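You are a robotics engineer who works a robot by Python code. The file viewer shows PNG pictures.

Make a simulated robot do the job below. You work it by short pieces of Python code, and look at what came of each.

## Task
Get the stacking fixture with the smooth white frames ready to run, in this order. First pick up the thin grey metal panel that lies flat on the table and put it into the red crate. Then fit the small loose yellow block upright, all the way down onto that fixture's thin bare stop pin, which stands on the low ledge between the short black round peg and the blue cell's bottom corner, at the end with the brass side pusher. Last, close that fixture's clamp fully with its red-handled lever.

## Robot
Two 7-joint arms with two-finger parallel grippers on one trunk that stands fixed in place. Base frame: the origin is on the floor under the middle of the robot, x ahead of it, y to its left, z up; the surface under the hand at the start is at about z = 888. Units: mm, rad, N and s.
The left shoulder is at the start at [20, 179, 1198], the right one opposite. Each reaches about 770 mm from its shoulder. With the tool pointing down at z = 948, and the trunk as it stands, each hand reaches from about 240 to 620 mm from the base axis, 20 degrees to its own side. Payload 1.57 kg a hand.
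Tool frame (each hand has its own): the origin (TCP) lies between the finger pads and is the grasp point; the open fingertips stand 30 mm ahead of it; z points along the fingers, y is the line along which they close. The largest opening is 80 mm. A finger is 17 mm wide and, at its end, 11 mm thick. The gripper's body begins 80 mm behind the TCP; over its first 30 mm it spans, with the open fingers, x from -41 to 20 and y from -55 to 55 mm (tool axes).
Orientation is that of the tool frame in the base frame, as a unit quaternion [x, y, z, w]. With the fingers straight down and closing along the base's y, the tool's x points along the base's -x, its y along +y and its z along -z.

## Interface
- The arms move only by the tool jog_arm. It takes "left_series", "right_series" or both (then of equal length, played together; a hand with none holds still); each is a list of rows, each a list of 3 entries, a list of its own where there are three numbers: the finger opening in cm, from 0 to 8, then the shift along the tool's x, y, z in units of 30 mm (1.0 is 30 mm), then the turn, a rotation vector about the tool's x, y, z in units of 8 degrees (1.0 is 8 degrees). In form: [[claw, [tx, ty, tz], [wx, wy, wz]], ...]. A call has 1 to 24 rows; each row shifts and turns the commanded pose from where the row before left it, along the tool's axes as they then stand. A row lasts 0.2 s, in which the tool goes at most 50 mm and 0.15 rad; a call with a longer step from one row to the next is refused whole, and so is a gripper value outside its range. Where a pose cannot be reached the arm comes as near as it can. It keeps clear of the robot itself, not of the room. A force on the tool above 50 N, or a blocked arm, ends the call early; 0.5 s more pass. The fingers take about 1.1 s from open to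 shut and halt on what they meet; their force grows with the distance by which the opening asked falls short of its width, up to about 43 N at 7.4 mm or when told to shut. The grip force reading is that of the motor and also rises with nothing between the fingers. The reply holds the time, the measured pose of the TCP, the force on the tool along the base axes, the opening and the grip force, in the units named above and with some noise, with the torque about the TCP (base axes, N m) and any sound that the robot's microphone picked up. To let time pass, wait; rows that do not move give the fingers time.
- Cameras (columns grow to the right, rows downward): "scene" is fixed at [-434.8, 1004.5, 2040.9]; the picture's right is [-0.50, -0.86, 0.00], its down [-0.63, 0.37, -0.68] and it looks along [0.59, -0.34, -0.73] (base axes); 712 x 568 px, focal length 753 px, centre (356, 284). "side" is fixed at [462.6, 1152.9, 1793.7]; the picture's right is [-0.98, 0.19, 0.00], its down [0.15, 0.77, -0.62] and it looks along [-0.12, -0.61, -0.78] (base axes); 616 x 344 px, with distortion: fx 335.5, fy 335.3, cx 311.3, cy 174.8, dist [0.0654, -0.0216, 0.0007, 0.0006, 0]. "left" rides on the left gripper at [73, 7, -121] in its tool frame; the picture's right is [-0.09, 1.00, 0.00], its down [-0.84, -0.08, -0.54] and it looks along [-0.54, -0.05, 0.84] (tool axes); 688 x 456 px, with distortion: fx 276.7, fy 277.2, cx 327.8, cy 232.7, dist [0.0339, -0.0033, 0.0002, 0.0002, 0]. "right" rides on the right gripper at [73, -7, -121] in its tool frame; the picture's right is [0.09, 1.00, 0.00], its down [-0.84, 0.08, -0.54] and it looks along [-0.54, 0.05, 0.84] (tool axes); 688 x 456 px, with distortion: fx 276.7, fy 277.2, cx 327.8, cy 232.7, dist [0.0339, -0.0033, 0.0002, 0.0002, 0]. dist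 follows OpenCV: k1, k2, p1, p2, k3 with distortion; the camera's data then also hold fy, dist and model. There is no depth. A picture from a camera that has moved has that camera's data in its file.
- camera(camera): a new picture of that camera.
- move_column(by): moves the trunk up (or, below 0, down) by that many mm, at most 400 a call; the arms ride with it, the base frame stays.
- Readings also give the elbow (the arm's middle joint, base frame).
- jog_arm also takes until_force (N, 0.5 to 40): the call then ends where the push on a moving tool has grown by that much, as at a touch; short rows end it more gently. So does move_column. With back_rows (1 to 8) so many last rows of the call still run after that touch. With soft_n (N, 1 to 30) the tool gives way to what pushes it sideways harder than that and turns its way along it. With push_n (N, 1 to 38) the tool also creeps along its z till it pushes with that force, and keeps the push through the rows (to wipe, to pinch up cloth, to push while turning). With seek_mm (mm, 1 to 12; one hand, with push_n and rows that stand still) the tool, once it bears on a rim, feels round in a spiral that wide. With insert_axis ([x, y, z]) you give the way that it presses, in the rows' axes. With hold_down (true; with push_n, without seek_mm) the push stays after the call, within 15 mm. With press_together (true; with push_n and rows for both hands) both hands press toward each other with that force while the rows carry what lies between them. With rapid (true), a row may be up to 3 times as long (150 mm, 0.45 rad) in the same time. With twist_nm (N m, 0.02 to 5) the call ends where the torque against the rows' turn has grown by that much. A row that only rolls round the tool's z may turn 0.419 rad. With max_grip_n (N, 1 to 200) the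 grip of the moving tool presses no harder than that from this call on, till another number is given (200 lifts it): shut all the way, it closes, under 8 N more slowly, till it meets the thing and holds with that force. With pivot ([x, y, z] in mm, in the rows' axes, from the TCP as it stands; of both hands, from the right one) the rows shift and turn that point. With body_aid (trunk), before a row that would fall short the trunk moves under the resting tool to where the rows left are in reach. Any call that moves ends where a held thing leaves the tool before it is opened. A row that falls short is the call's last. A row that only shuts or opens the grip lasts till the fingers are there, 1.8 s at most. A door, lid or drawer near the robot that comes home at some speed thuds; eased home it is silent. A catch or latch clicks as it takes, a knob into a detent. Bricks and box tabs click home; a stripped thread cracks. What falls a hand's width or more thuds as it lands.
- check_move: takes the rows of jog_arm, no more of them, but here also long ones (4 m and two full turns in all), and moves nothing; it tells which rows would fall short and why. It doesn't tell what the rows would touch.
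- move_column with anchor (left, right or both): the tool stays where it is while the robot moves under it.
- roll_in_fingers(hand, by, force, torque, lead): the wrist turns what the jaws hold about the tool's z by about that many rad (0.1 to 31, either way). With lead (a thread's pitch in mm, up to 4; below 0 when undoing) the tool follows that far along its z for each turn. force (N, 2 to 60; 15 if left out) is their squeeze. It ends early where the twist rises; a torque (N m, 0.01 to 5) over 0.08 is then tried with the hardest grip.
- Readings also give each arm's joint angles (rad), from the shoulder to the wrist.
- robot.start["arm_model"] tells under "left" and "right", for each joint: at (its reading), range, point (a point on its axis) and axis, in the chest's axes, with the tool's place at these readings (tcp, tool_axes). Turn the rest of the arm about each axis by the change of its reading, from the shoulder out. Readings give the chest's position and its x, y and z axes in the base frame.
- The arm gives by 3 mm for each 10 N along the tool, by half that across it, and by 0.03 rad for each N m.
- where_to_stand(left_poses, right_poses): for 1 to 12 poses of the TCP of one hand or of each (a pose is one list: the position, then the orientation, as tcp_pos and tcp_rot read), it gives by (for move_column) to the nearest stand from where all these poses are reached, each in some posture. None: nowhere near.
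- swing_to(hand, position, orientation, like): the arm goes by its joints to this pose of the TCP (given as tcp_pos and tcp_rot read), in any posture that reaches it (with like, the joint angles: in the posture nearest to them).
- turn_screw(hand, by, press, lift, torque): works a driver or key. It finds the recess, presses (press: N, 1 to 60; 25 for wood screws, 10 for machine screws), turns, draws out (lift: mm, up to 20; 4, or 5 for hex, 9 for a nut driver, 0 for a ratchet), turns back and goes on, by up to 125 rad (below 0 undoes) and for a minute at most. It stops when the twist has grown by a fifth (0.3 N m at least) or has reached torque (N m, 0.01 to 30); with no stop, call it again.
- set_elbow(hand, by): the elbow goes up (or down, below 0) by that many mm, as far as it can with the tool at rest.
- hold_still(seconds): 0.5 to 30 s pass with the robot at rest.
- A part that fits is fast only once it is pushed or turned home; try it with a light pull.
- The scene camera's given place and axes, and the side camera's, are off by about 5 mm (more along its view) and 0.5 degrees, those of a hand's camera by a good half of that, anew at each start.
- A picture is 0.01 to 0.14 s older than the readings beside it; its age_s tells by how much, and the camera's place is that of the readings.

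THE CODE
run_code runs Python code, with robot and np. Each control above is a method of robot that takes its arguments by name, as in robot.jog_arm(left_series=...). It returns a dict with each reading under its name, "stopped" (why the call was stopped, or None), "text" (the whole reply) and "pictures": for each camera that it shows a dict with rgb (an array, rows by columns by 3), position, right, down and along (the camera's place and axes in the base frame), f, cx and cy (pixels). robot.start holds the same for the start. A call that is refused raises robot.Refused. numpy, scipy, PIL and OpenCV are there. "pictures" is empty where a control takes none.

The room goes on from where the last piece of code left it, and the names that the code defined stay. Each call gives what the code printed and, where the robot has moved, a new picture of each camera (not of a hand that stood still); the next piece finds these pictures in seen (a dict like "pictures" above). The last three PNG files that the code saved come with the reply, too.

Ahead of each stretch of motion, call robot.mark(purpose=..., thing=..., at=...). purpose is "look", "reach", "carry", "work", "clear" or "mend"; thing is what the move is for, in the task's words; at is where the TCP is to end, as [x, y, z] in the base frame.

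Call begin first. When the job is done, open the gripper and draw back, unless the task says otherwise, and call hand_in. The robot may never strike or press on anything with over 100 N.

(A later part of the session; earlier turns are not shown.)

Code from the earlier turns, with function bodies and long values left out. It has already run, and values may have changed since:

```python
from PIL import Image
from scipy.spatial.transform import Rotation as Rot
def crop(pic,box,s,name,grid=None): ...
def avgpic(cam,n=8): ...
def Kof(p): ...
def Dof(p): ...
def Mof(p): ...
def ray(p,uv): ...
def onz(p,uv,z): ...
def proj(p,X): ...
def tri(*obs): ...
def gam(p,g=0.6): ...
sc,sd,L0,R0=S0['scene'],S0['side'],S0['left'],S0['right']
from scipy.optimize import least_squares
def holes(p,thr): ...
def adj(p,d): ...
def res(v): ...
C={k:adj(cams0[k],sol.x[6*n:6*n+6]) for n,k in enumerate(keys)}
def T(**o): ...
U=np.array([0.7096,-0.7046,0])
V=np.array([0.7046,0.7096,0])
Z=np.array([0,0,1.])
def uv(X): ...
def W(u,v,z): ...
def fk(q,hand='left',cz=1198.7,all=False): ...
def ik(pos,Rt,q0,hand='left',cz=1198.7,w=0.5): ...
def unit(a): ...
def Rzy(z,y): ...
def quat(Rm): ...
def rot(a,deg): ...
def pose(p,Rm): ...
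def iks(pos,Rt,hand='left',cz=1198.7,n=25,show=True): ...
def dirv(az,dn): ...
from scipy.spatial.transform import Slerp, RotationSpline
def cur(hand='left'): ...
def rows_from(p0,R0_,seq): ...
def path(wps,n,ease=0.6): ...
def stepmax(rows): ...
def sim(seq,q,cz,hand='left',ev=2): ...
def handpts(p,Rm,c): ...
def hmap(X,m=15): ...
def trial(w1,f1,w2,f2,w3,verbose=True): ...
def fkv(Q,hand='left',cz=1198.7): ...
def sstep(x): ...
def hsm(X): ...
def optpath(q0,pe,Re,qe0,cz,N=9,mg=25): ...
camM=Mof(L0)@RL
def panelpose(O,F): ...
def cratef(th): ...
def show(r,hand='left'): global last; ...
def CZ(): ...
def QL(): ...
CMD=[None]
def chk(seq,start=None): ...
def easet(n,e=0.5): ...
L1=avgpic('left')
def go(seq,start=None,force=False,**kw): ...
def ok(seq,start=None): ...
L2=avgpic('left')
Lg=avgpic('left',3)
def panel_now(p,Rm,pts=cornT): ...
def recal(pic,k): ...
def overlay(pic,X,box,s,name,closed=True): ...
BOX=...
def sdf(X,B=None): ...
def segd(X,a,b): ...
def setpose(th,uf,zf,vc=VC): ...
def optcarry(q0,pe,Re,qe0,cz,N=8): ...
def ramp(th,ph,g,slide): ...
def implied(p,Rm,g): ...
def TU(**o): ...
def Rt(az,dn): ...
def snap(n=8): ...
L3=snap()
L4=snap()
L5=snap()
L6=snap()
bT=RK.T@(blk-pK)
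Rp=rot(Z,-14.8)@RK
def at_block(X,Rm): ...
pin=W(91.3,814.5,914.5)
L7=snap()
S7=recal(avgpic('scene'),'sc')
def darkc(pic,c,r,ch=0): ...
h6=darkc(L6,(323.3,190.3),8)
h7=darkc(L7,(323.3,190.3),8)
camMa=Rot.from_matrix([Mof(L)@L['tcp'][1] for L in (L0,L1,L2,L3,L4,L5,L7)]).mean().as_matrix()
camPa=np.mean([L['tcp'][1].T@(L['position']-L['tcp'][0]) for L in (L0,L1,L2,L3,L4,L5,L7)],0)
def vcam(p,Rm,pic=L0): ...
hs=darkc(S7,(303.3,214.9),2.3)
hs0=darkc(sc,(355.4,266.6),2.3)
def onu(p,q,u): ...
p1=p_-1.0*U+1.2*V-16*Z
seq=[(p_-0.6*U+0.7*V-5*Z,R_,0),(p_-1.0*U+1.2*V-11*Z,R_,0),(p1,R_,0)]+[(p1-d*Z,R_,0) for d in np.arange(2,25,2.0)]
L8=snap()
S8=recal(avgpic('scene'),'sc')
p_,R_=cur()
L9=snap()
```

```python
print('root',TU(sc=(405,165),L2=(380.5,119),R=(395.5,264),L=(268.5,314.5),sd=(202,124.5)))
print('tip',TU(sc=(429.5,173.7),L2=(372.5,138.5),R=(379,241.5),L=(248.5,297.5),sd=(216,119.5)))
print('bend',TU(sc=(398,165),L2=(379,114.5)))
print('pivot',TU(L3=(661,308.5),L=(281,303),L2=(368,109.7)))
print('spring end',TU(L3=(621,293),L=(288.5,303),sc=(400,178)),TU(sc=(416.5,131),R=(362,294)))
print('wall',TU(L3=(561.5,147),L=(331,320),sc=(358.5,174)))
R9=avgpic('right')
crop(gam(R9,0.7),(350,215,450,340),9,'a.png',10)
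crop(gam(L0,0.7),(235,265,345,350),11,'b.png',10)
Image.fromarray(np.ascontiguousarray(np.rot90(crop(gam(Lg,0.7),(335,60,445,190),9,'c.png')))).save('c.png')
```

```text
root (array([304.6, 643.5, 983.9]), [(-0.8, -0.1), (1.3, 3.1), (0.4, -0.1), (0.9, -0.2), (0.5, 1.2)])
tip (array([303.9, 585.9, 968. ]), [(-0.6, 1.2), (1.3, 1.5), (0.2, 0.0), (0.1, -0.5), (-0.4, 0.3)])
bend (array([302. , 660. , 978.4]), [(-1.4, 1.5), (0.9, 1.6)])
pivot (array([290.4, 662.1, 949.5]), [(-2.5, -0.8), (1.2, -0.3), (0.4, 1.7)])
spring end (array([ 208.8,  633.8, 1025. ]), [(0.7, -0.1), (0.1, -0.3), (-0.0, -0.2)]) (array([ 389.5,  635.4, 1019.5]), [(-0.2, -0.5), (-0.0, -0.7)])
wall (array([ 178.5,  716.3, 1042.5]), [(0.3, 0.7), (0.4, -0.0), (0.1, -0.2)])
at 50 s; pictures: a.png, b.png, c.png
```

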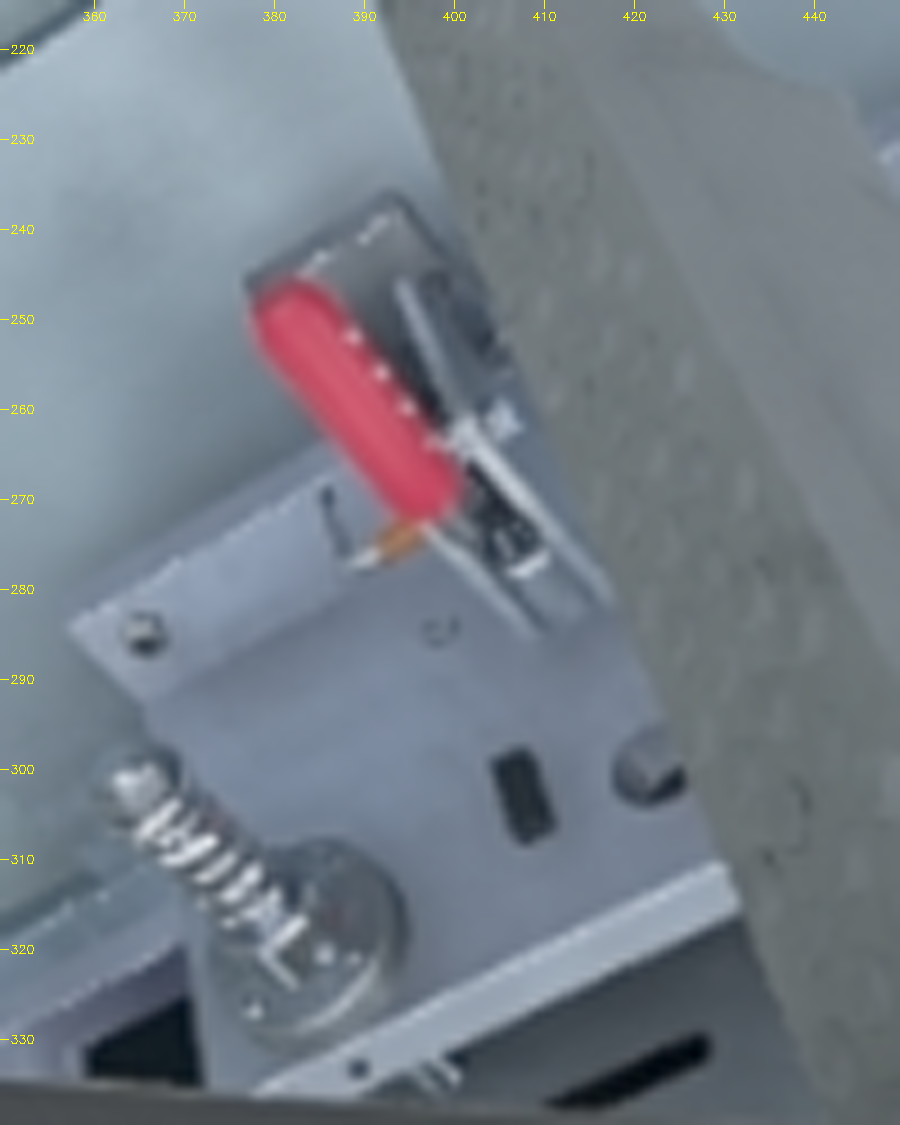

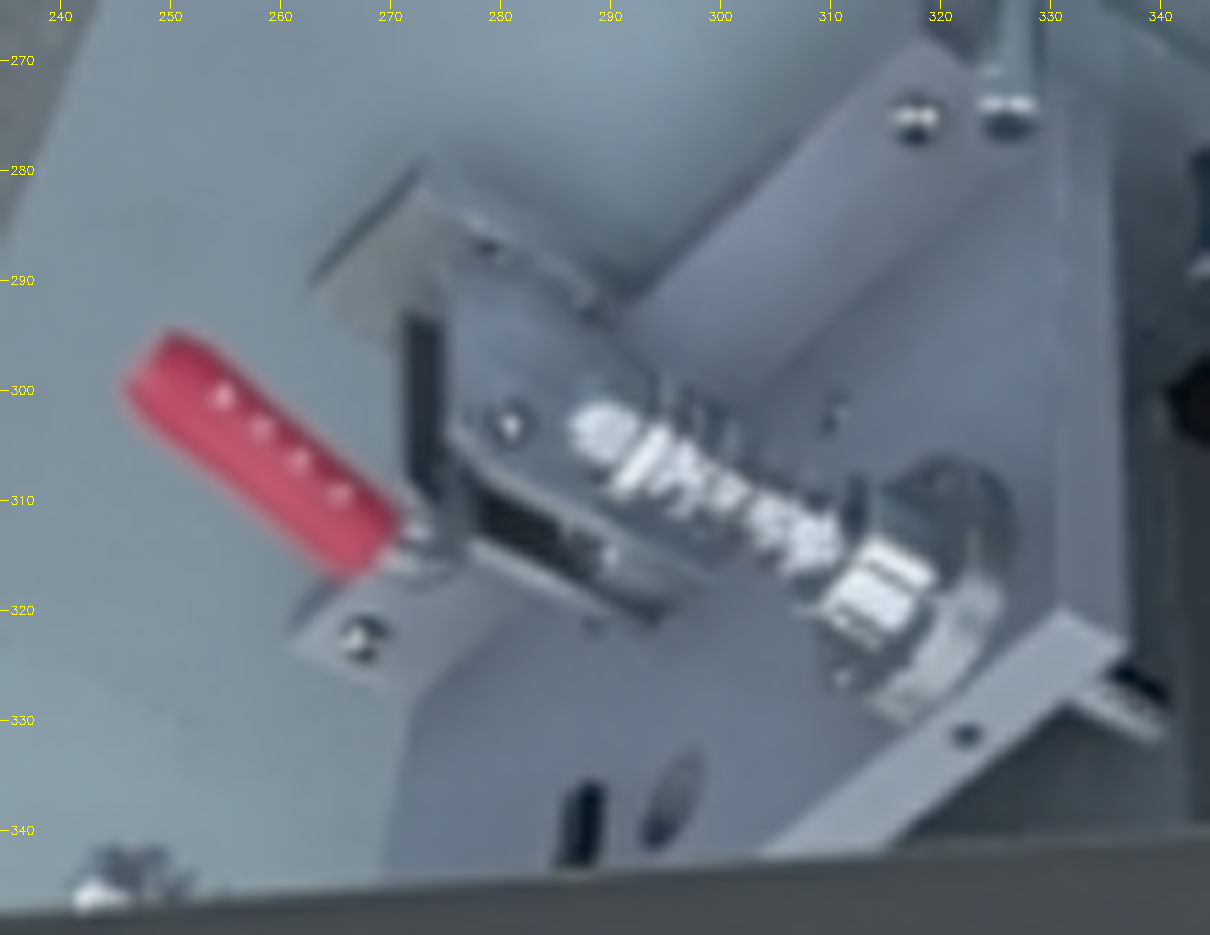

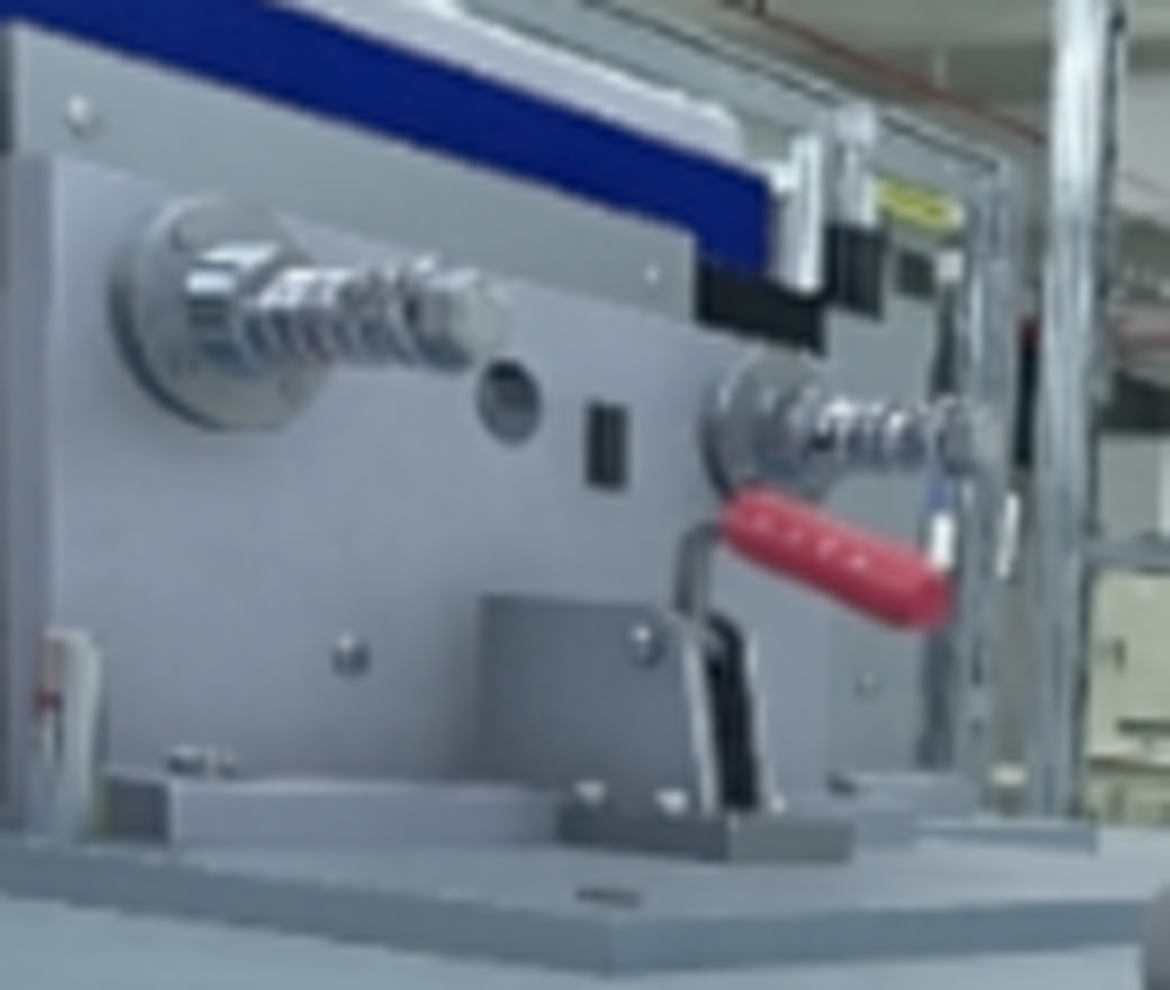

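```python
BOX2=np.vstack([BOX[:8],[[-70,80,840,960,880,1115],[94,470,827,1000,880,1150],[132,470,790,830,880,1100],[176,425,714,790,880,1075],[194,224,628,716,1005,1040],[375,405,628,716,1005,1040],[185,233,695,716,998,1046],[366,414,695,716,998,1046],[287,320,635,716,880,962],[294,314,582,665,958,994],[150,190,690,790,880,948],[145,450,550,790,880,903]]])
PIV=W(304,661,951);G0=W(304,599,971.5)
Rl=Rt(45.2,57);pl=G0-20*Rl[:,2];ppl=pl-50*Rl[:,2]
pc_,Rc_=cur()
S=Slerp([0,1],Rot.from_matrix([Rc_,Rl]))
body=path([(pc_,Rc_,2.2),(W(92,750,975),Rc_,2.2),(W(100,650,1020),S(0.2).as_matrix(),2.6),(W(185,570,1040),S(0.6).as_matrix(),3.6),(ppl,Rl,4.2)],21,0.85)
seq=[(pc_-0.5*Z,Rc_,2.2)]+body
print([int(sdf(handpts(*s),BOX2).min()) for s in seq]);sim(seq,QL(),CZ(),ev=4);chk(seq)
def lever(a,h,G=None,R=None):
    G=G0 if G is None else G;R=Rl if R is None else R
    g=PIV+rot(U,-a)@(G-PIV);Rm=rot(U,-h)@R;return g-20*Rm[:,2],Rm
print(uv(PIV+rot(U,-90)@(G0-PIV)),uv(lever(90,60)[1][:,2]))
```

```text
[2, 6, 11, 18, 18, 26, 41, 48, 54, 57, 46, 32, 11, 22, 37, 45, 37, 23, 19, 17, 15, 17]
3 [ 91. 771. 962.] [ 0.94  0.79 -0.81  1.13  0.13 -1.07 -1.96] e0.0 m0.94 elb [-113.  411. 1066.] wr [  91.  589. 1066.]
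7 [  89.  695. 1001.] [ 0.86  0.93 -0.78  1.6   0.21 -1.41 -1.9 ] e0.0 m0.60 elb [-157.  409. 1071.] wr [  88.  516. 1111.]
11 [ 136.  615. 1032.] [ 0.97  0.81 -0.77  1.77  0.31 -1.78 -1.91] e0.0 m0.23 elb [-116.  414. 1074.] wr [ 135.  454. 1166.]
15 [ 213.  557. 1039.] [ 1.11  0.53 -0.81  1.62  0.37 -1.97 -1.88] e0.0 m0.04 elb [ -30.  404. 1081.] wr [ 213.  420. 1199.]
19 [ 288.  558. 1033.] [ 1.26  0.28 -0.83  1.16  0.37 -1.84 -1.93] e0.0 m0.17 elb [  42.  380. 1109.] wr [ 288.  439. 1206.]
21 [ 304.  561. 1030.] [ 1.3   0.22 -0.84  1.02  0.38 -1.78 -1.95] e0.0 m0.22 elb [  59.  371. 1120.] wr [ 304.  446. 1206.]
[28.878  0.045] every row is in reach
[ 303.998  681.496 1013.   ] [ 0.    -0.454 -0.891]
at 50 s; pictures: scene, side
```

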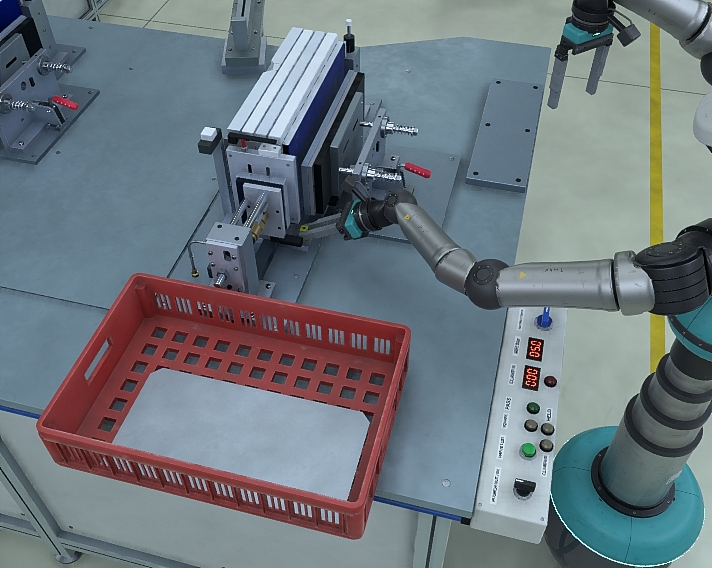

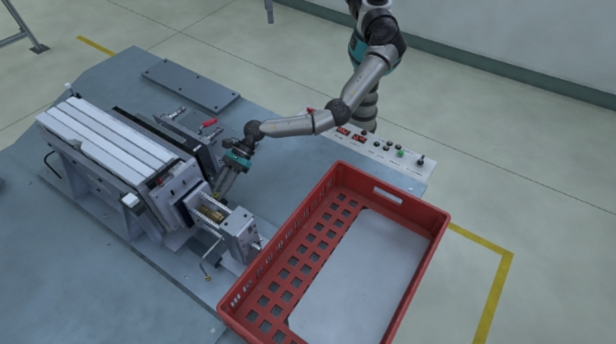

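```python
G0=W(304,598,971.3)
Rl=Rt(45.2,8);pl=G0-19*Rl[:,2];ppl=pl-45*Rl[:,2]
S=Slerp([0,1],Rot.from_matrix([Rc_,Rl]))
body=path([(pc_,Rc_,2.2),(W(92,750,970),Rc_,2.2),(W(102,650,992),S(0.25).as_matrix(),2.6),(W(180,562,992),S(0.65).as_matrix(),3.4),(ppl,Rl,4.0)],20,0.85)
seq=[(pc_-0.5*Z,Rc_,2.2)]+body
print([int(sdf(handpts(*s),BOX2).min()) for s in seq]);q=sim(seq,QL(),CZ(),ev=4);chk(seq)
st=[(*lever(a,a*0.35),0) for a in (0,30,60,90,105)];sim(st,q,CZ(),ev=1)
chk(seq[::2]+st)
```

```text
[2, 6, 11, 18, 19, 32, 38, 40, 38, 39, 40, 22, 27, 43, 54, 36, 20, 17, 17, 17, 19]
3 [ 91. 768. 962.] [ 0.94  0.79 -0.81  1.14  0.13 -1.08 -1.96] e0.0 m0.93 elb [-115.  411. 1065.] wr [  91.  586. 1066.]
7 [ 91. 682. 988.] [ 0.79  0.93 -0.8   1.67  0.08 -1.41 -1.8 ] e0.0 m0.60 elb [-162.  404. 1059.] wr [  91.  494. 1083.]
11 [150. 593. 992.] [ 0.78  0.75 -0.94  1.85 -0.21 -1.7  -1.7 ] e0.0 m0.31 elb [-118.  392. 1028.] wr [ 150.  394. 1059.]
15 [230. 538. 989.] [ 0.85  0.47 -1.09  1.67 -0.44 -1.81 -1.67] e0.0 m0.19 elb [ -37.  368. 1010.] wr [ 230.  332. 1032.]
19 [298. 534. 981.] [ 0.94  0.24 -1.15  1.3  -0.51 -1.71 -1.59] e0.0 m0.29 elb [  28.  341. 1017.] wr [ 298.  327. 1011.]
20 [304. 535. 980.] [ 0.95  0.21 -1.16  1.26 -0.52 -1.7  -1.58] e0.0 m0.31 elb [  34.  338. 1019.] wr [ 304.  327. 1009.]
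[29.775  0.038] every row is in reach
0 [304. 578. 974.] [ 0.98  0.22 -1.14  1.11 -0.49 -1.55 -1.54] e0.0 m0.46 elb [  36.  343. 1028.] wr [ 304.  370. 1003.]
1 [ 304.  598. 1006.] [ 1.06  0.25 -1.02  1.15 -0.29 -1.56 -1.72] e0.0 m0.45 elb [  37.  359. 1052.] wr [ 304.  398. 1073.]
2 [ 304.  630. 1025.] [ 1.17  0.23 -0.9   1.01 -0.1  -1.49 -1.87] e0.0 m0.51 elb [  49.  366. 1084.] wr [ 304.  446. 1127.]
3 [ 304.  666. 1027.] [ 1.34  0.14 -0.8   0.59  0.05 -1.32 -2.03] e0.0 m0.54 elb [  78.  359. 1131.] wr [ 304.  504. 1160.]
4 [ 304.  683. 1021.] [ 1.48  0.04 -0.77  0.2   0.12 -1.13 -2.13] e6.7 m0.17 elb [ 100.  342. 1172.] wr [ 296.  528. 1167.]
[58.15   0.183] left hand would fall short: row 16 (row 16: the arm is stretched; short by 9.0 mm and 0.052 rad; no clear posture reaches the last pose from here; it does with the tool turned by [0.087, -0.454, -0.262] rad about the base axes; with body_aid the robot looks for a place from which the rows are in reach)
at 50 s; pictures: scene, side
```

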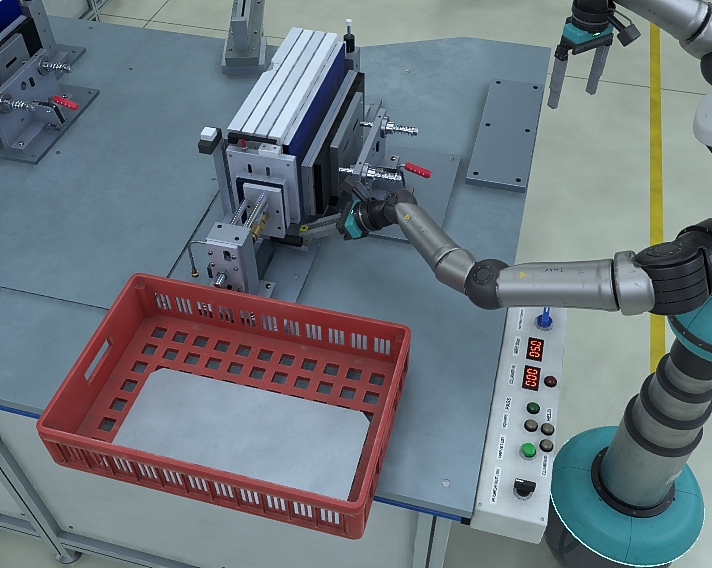

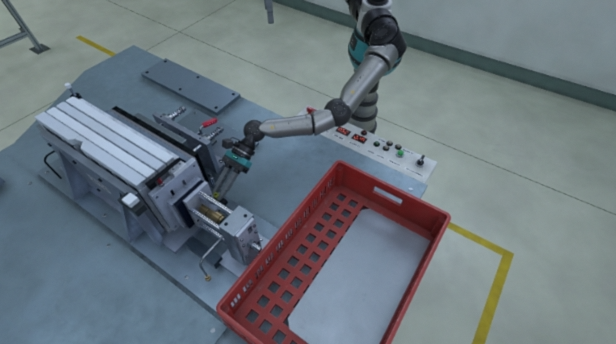

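```python
robot.mark(purpose='clear',thing='small yellow block',at=W(92,745,972).tolist())
p_,R_=CMD[0]
r=go([(p_+2.2*Z+0.3*U,R_,2.15)])
if r['left_finger_gap']<19: r=go([(*CMD[0],2.15)])
r=go(path([(*CMD[0],2.15),(W(92,745,972),R_,2.15)],5,0.5))
L10=snap();crop(gam(L10,0.7),(260,120,400,230),9,'a.png',10)
S10=recal(avgpic('scene'),'sc');crop(gam(S10,0.8),(270,195,350,265),14,'b.png',10)
```

```text
t 50.4 stop None | pos [624.6, 499.7, 946.3] uv [ 91.1 794.7 946.3] F [1.0, -0.7, 0.2] T [-0.02, 0.0, 0.02] gap 21.8 gf 0.0
   q [1.002, 0.716, -0.824, 0.902, 0.134, -0.929, -2.009] elb [225.2, 357.9, 1069.2] cz 1178.6 {"left joints allow a turn about the tool's z of": [1.222, -6.283]}
   err [ 0.4  0.8 -0.3] [-0.26  0.06  0.11]
t 51.8 stop None | pos [589.9, 464.4, 972.5] uv [ 91.4 745.2 972.5] F [-0.3, -0.2, -0.1] T [0.03, 0.01, 0.03] gap 21.8 gf 0.0
   q [0.902, 0.843, -0.801, 1.304, 0.152, -1.183, -1.936] elb [197.4, 382.3, 1065.4] cz 1178.7 {"left joints allow a turn about the tool's z of": [1.396, -6.283]}
   err [-0.3  0.6  0.5] [-0.26  0.06  0.11]
at 52 s; pictures: scene, left, side, a.png, b.png
```

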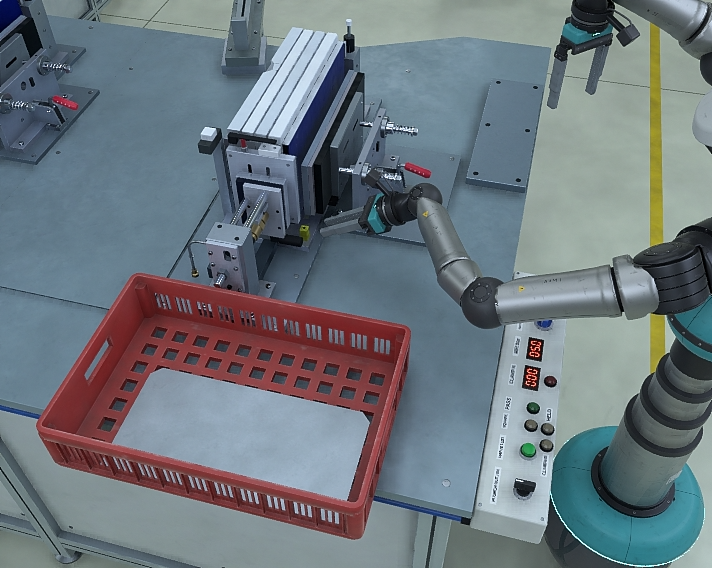

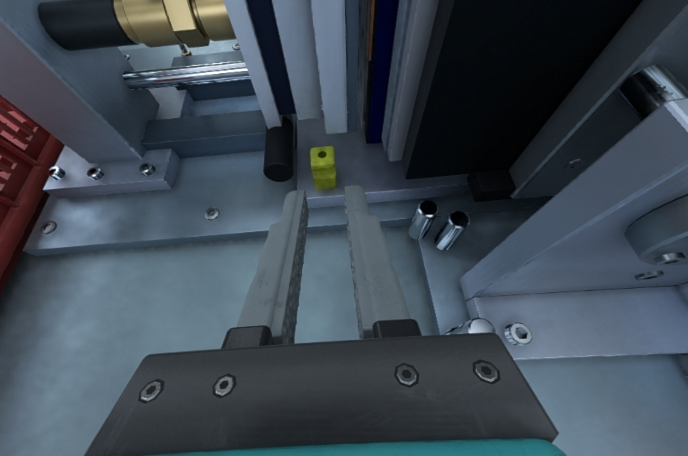

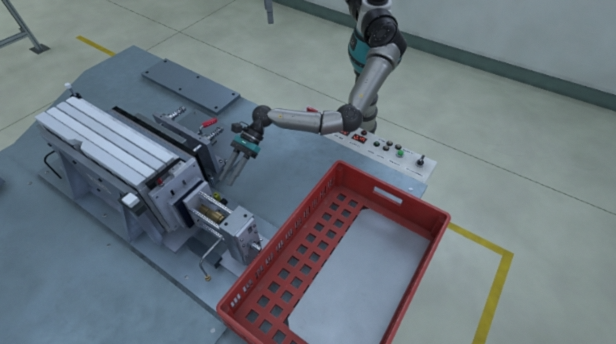

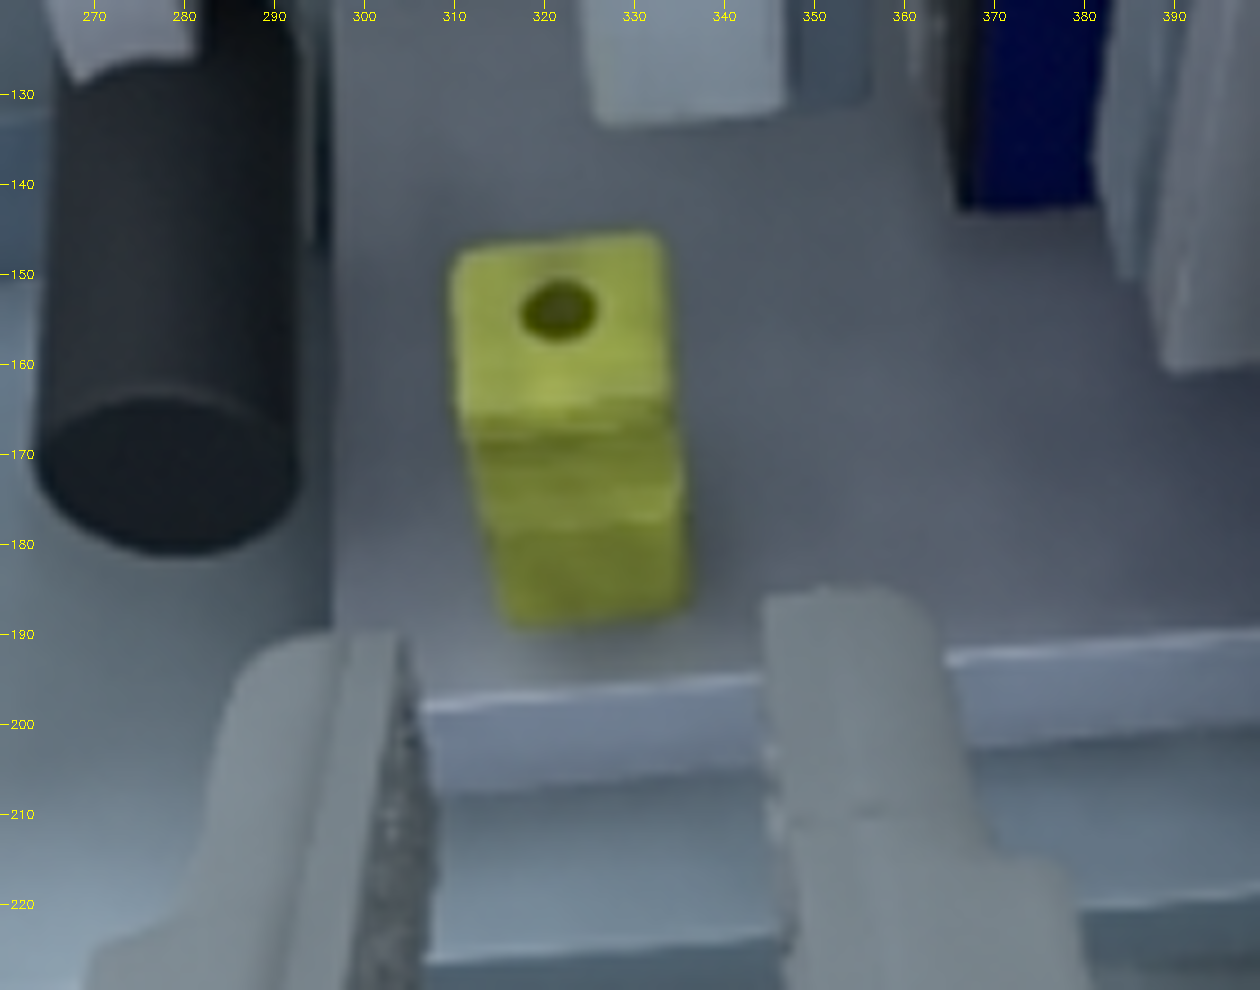

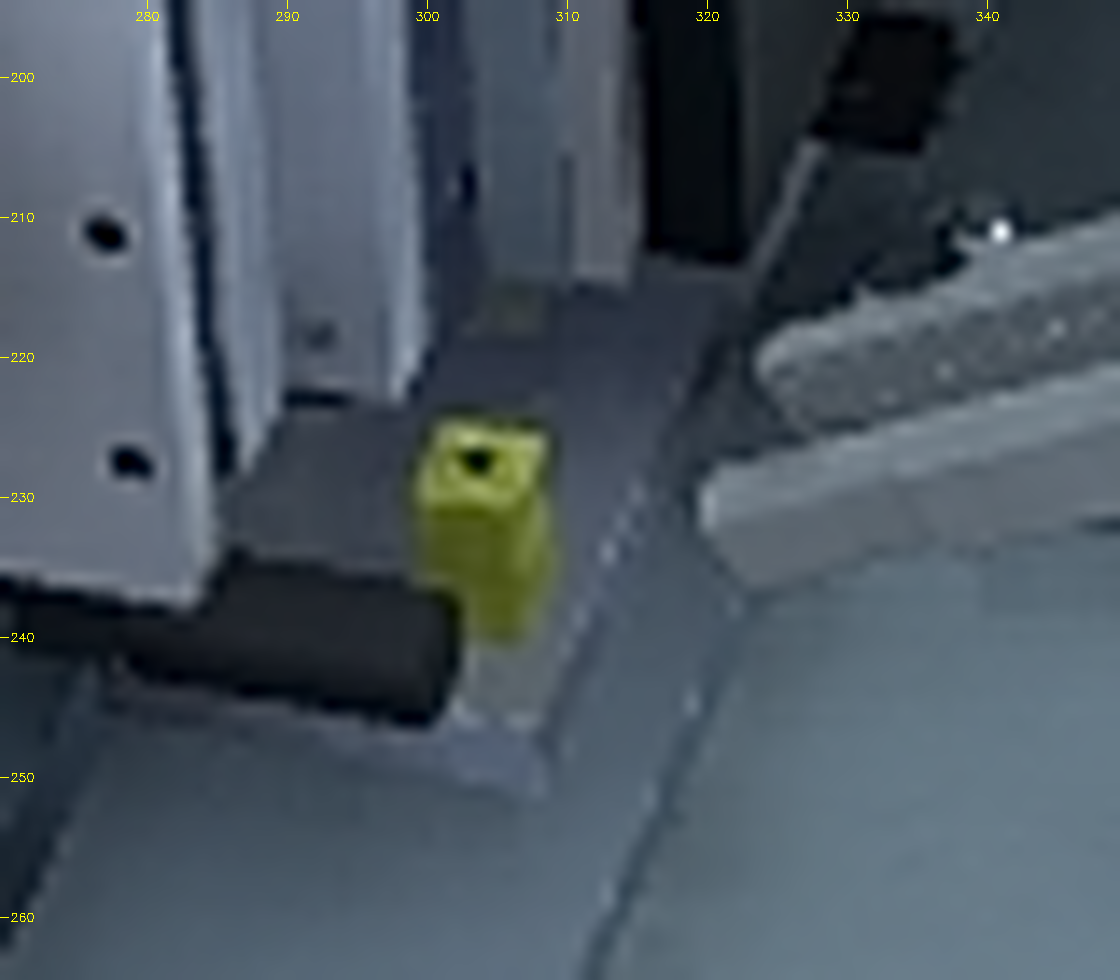

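```python
print('pin-edge',uv(onz(L7,(330.4,240.7),918)-onz(L7,(331,257.7),918)),'foot-edge',uv(onz(L9,(328,229),918)-onz(L9,(329,238.3),918)),uv(onz(L10,(326,188.7),918)-onz(L10,(327,196.3),918)))
print('top z',uv(onu(S10,darkc(S10,(303.6,227.4),2.3),91.2)))
robot.mark(purpose='reach',thing='red-handled lever',at=pl.tolist())
pc_,Rc_=CMD[0];S=Slerp([0,1],Rot.from_matrix([Rc_,Rl]))
seq=path([(pc_,Rc_,2.2),(W(102,650,992),S(0.25).as_matrix(),2.6),(W(180,560,992),S(0.65).as_matrix(),3.4),(ppl,Rl,4.0)],17,0.8)
print([int(sdf(handpts(*s),BOX2).min()) for s in seq])
r=go(seq)
L11=snap();crop(gam(L11,0.7),(230,0,430,230),5,'a.png',10)
S11=recal(avgpic('scene'),'sc');crop(gam(S11,0.8),(350,130,470,220),10,'b.png',10)
```

```text
pin-edge [ 0.327 13.986  0.   ] foot-edge [-0.304  6.581  0.   ] [-0.438  7.229  0.   ]
top z [ 91.2   814.604 945.537]
[28, 38, 40, 41, 39, 37, 44, 32, 22, 37, 51, 46, 26, 17, 17, 17, 19]
t 55.5 stop None | pos [594.0, 166.6, 980.4] uv [304.1 536.8 980.4] F [-0.7, 0.0, 0.5] T [-0.03, 0.0, 0.0] gap 40.5 gf 0.1
   q [0.951, 0.208, -1.145, 1.25, -0.515, -1.693, -1.592] elb [262.8, 214.7, 1023.0] cz 1178.7 {"left joints allow a turn about the tool's z of": [2.269, -4.887]}
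   err [1.6 1.4 0.2] [-0.12  0.3   0.17]
at 56 s; pictures: scene, left, side, a.png, b.png
```

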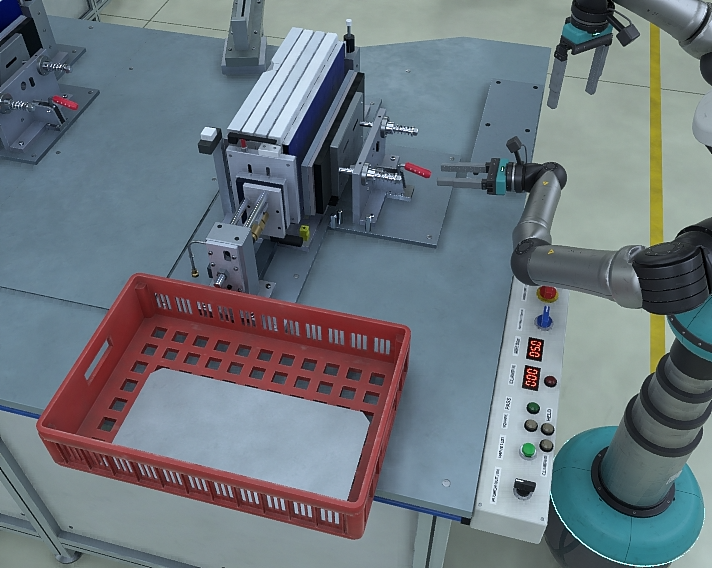

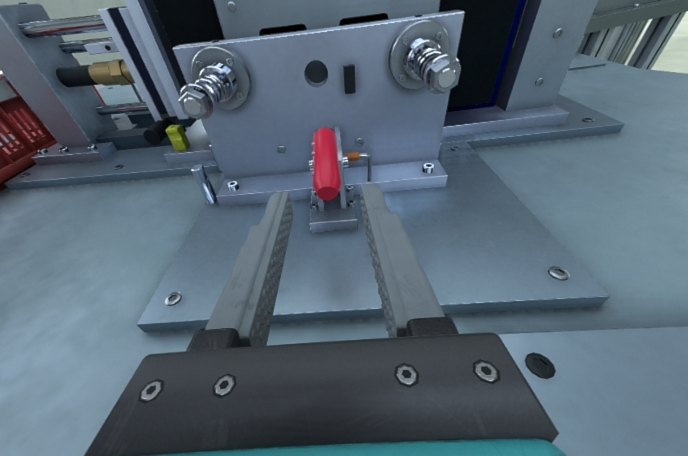

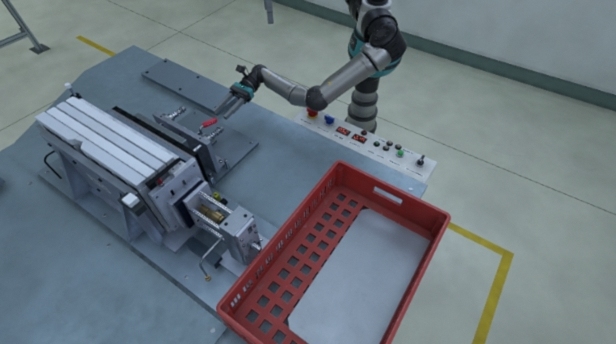

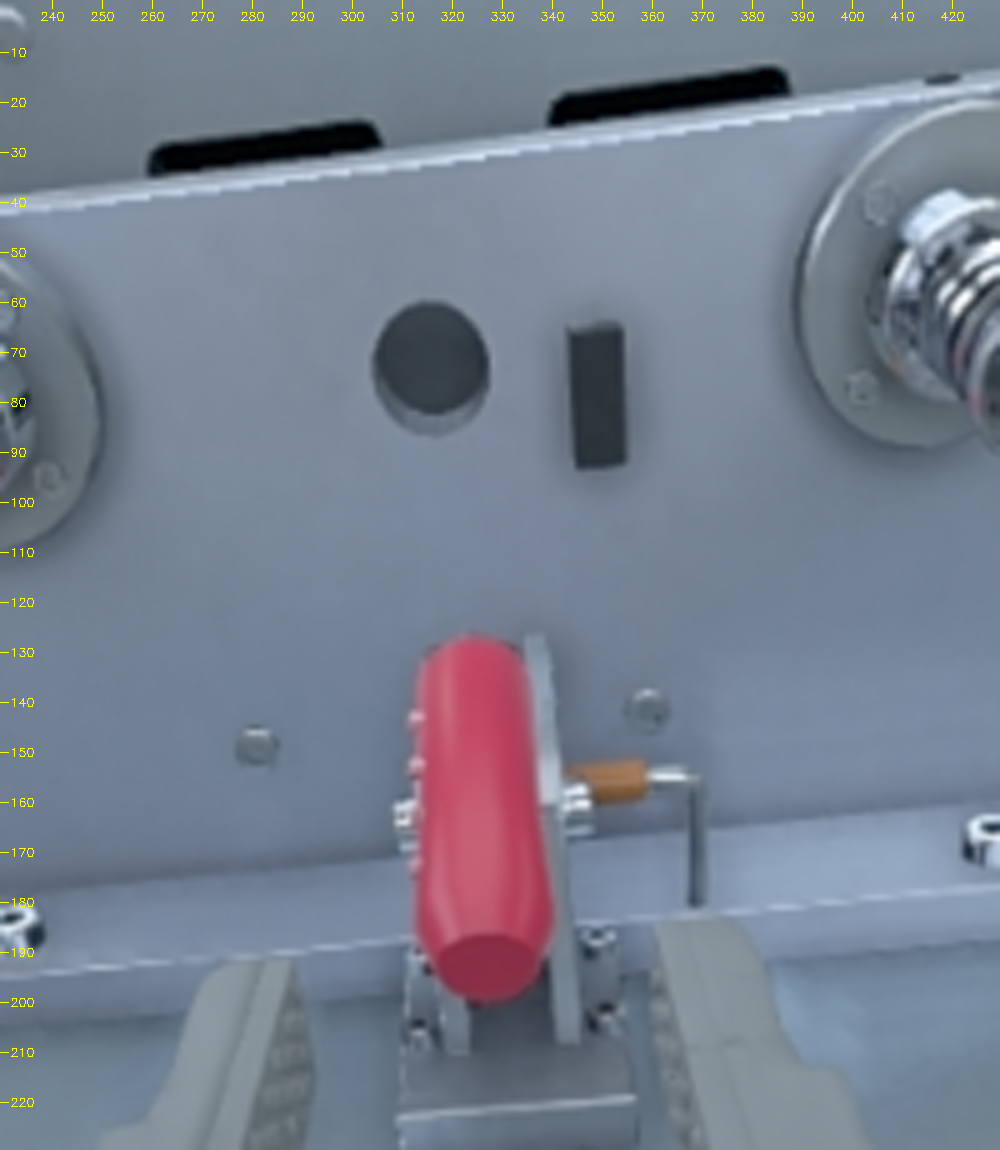

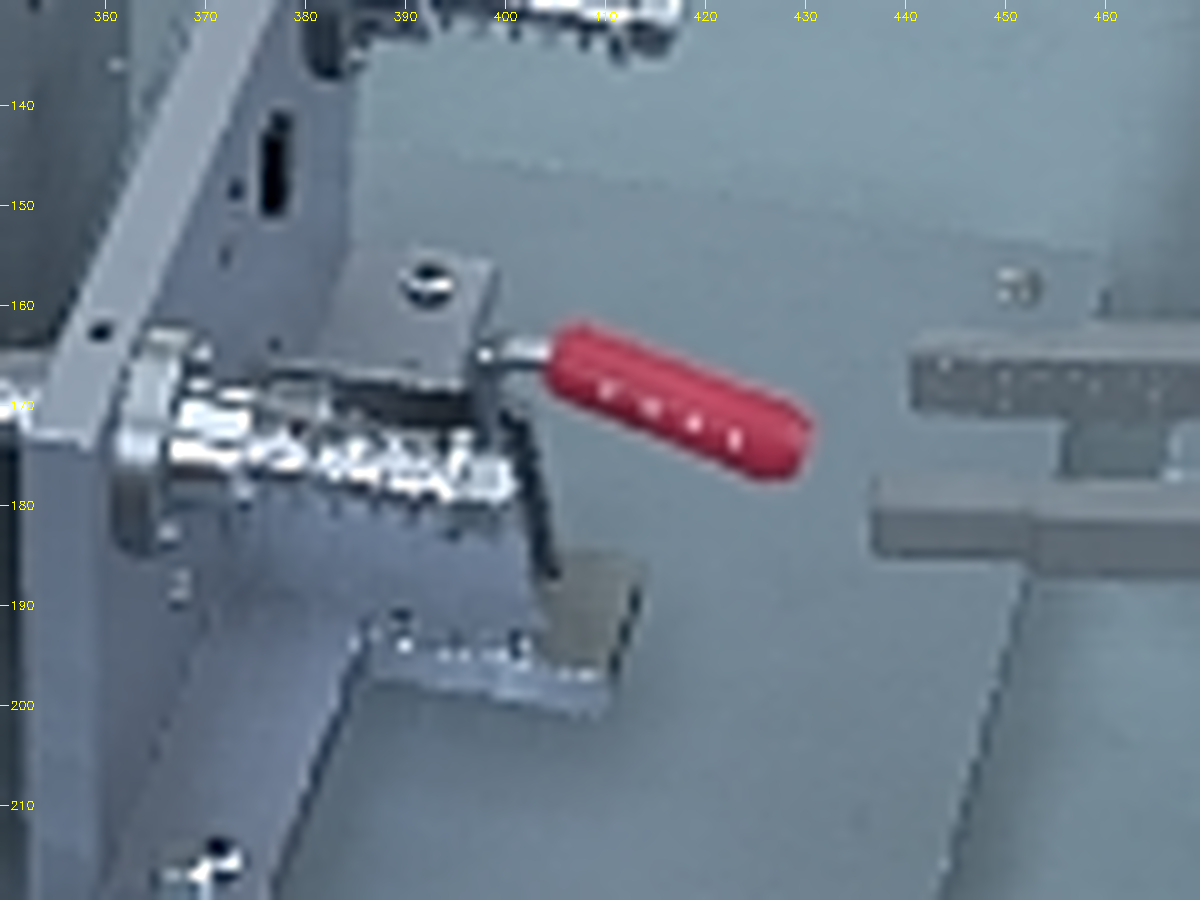

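```python
# resect the hand pictures on fixed points of the clamp
kn={'s1':T(sc=(428.7,236.2),L=(274.2,235.8),R=(418.3,180.6),sd=(250.7,142))[0],
    'f2':T(sc=(392.2,158),R=(364.5,279),L=(267.7,322.5))[0],
    'f1':T(sc=(371.5,215.3),L=(317.6,275.5))[0],
    'h1':T(sc=(359.6,162.5),L=(322.5,331.2))[0],'h2':T(sc=(378.9,116),R=(387.5,325))[0],
    'sA':T(sc=(295.5,275.7),R=(554.2,211.3))[0],'w':T(L3=(561.5,147),L=(331,320),sc=(358.5,174))[0],'blk':W(32.1,684.8,919.3)}
print({k:uv(v).round(1).tolist() for k,v in kn.items()})
def resect(L,obs):
    X=np.array([kn[k] for k in obs]);u_=np.array(list(obs.values()),float)
    s=least_squares(lambda d:np.r_[(proj(adj(L,d),X)-u_).ravel()/1.0,d[:3]/2.5,d[3:]/0.006],np.zeros(6),x_scale='jac');print(s.x*[1,1,1,57.3,57.3,57.3],s.fun[:-6].round(1));return adj(L,s.x)
C['L11']=resect(L11,{'s1':(173,298),'f2':(428,165.5),'f1':(232.5,183.5),'h2':(418,15.3),'w':(174,48)})
C['L3']=resect(L3,{'f1':(497.7,258.5),'h1':(630.7,143),'sA':(327.2,158),'w':(561.5,147),'blk':(334,234.7)})
C['Lg']=resect(Lg,{'s1':(345.2,127),'w':(427.5,65.3),'f1':(360.5,82),'f2':(357.8,154)})
print('pivot',TU(L3=(661,308.5),L=(281,303.2),Lg=(373,131.3),L11=(309.5,164)))
print('tip',TU(sc=(429.7,174),R=(379,241.5),L=(248.3,297.3),L11=(327.3,193)))
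print('root',TU(sc=(404.8,164.7),Lg=(388,141.5),R=(395.5,264),L=(268.5,314.5)))
```

```text
{'s1': [177.7, 556.7, 902.1], 'f2': [409.6, 692.2, 914.8], 'f1': [196.0, 691.2, 917.0], 'h1': [215.3, 723.7, 1042.8], 'h2': [390.6, 723.6, 1042.5], 'sA': [-6.2, 804.5, 898.7], 'w': [178.5, 716.3, 1042.5], 'blk': [32.1, 684.8, 919.3]}
[-1.455 -2.743 -3.013  0.068  0.438 -0.157] [ 1.  -1.8  0.7  2.8  0.8  2.  -0.2 -0.  -1.9 -1.3]
[ 0.178  0.613 -0.41  -0.364  0.063 -0.195] [-0.   1.6 -0.2  0.1  0.8  0.2 -0.3 -1.1  0.2 -0.3]
[-0.68  -1.189  0.258  0.053  0.115 -0.177] [ 0.4  0.5  0.8 -0.2 -0.4  0.1 -1.2  0. ]
pivot (array([289.1, 658.4, 952.2]), [(-1.5, 0.7), (-0.0, -0.6), (0.4, -0.3), (1.7, -1.5)])
tip (array([304.8, 584.9, 968. ]), [(-0.2, 0.6), (-0.5, -0.0), (-0.3, -0.2), (-0.0, -2.7)])
root (array([303.9, 641.9, 986.1]), [(0.1, -0.2), (-0.3, 0.6), (0.5, -0.1), (0.3, 0.1)])
at 56 s; pictures: none, as the robot has not moved
```

```python
PIV=W(304.5,659.5,952);G0=W(304.5,598.5,972.2);pl=G0-19*Rl[:,2]
CMD[0]=None
r=go(path([(*cur(),4.0),(pl,Rl,3.0)],5,0.8))
r=go([(pl,Rl,0)],max_grip_n=22)
L12=snap(4);crop(gam(L12,0.7),(230,60,430,260),5,'a.png',10)
S12=recal(avgpic('scene'),'sc');crop(gam(S12,0.8),(350,130,470,220),10,'b.png',10)
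```

```text
t 56.9 stop None | pos [624.4, 195.8, 976.4] uv [305.1 578.9 976.4] F [0.3, 0.8, 0.9] T [0.0, -0.01, 0.01] gap 29.8 gf 0.1
   q [0.981, 0.222, -1.129, 1.107, -0.503, -1.546, -1.548] elb [267.9, 218.8, 1027.3] cz 1178.7 {"left joints allow a turn about the tool's z of": [2.094, -4.887]}
   err [-0.1 -1.   1.6] [ 0.08 -0.25 -0.2 ]
t 57.9 stop None | pos [624.1, 196.0, 976.5] uv [304.8 578.8 976.5] F [0.5, 0.5, 0.3] T [-0.04, 0.03, 0.0] gap 19.2 gf 18.8
   q [0.981, 0.22, -1.129, 1.105, -0.504, -1.546, -1.546] elb [268.4, 218.5, 1027.0] cz 1178.7 {'left_mean force': [-0.59, 0.2, -0.31], 'right_mean force': [0.14, -0.05, 0.14], "left joints allow a turn about the tool's z of": [2.094, -4.887]}
   err [-0.4 -0.8  1.7] [ 0.04 -0.34 -0.09]
at 58 s; pictures: scene, left, side, a.png, b.png
```

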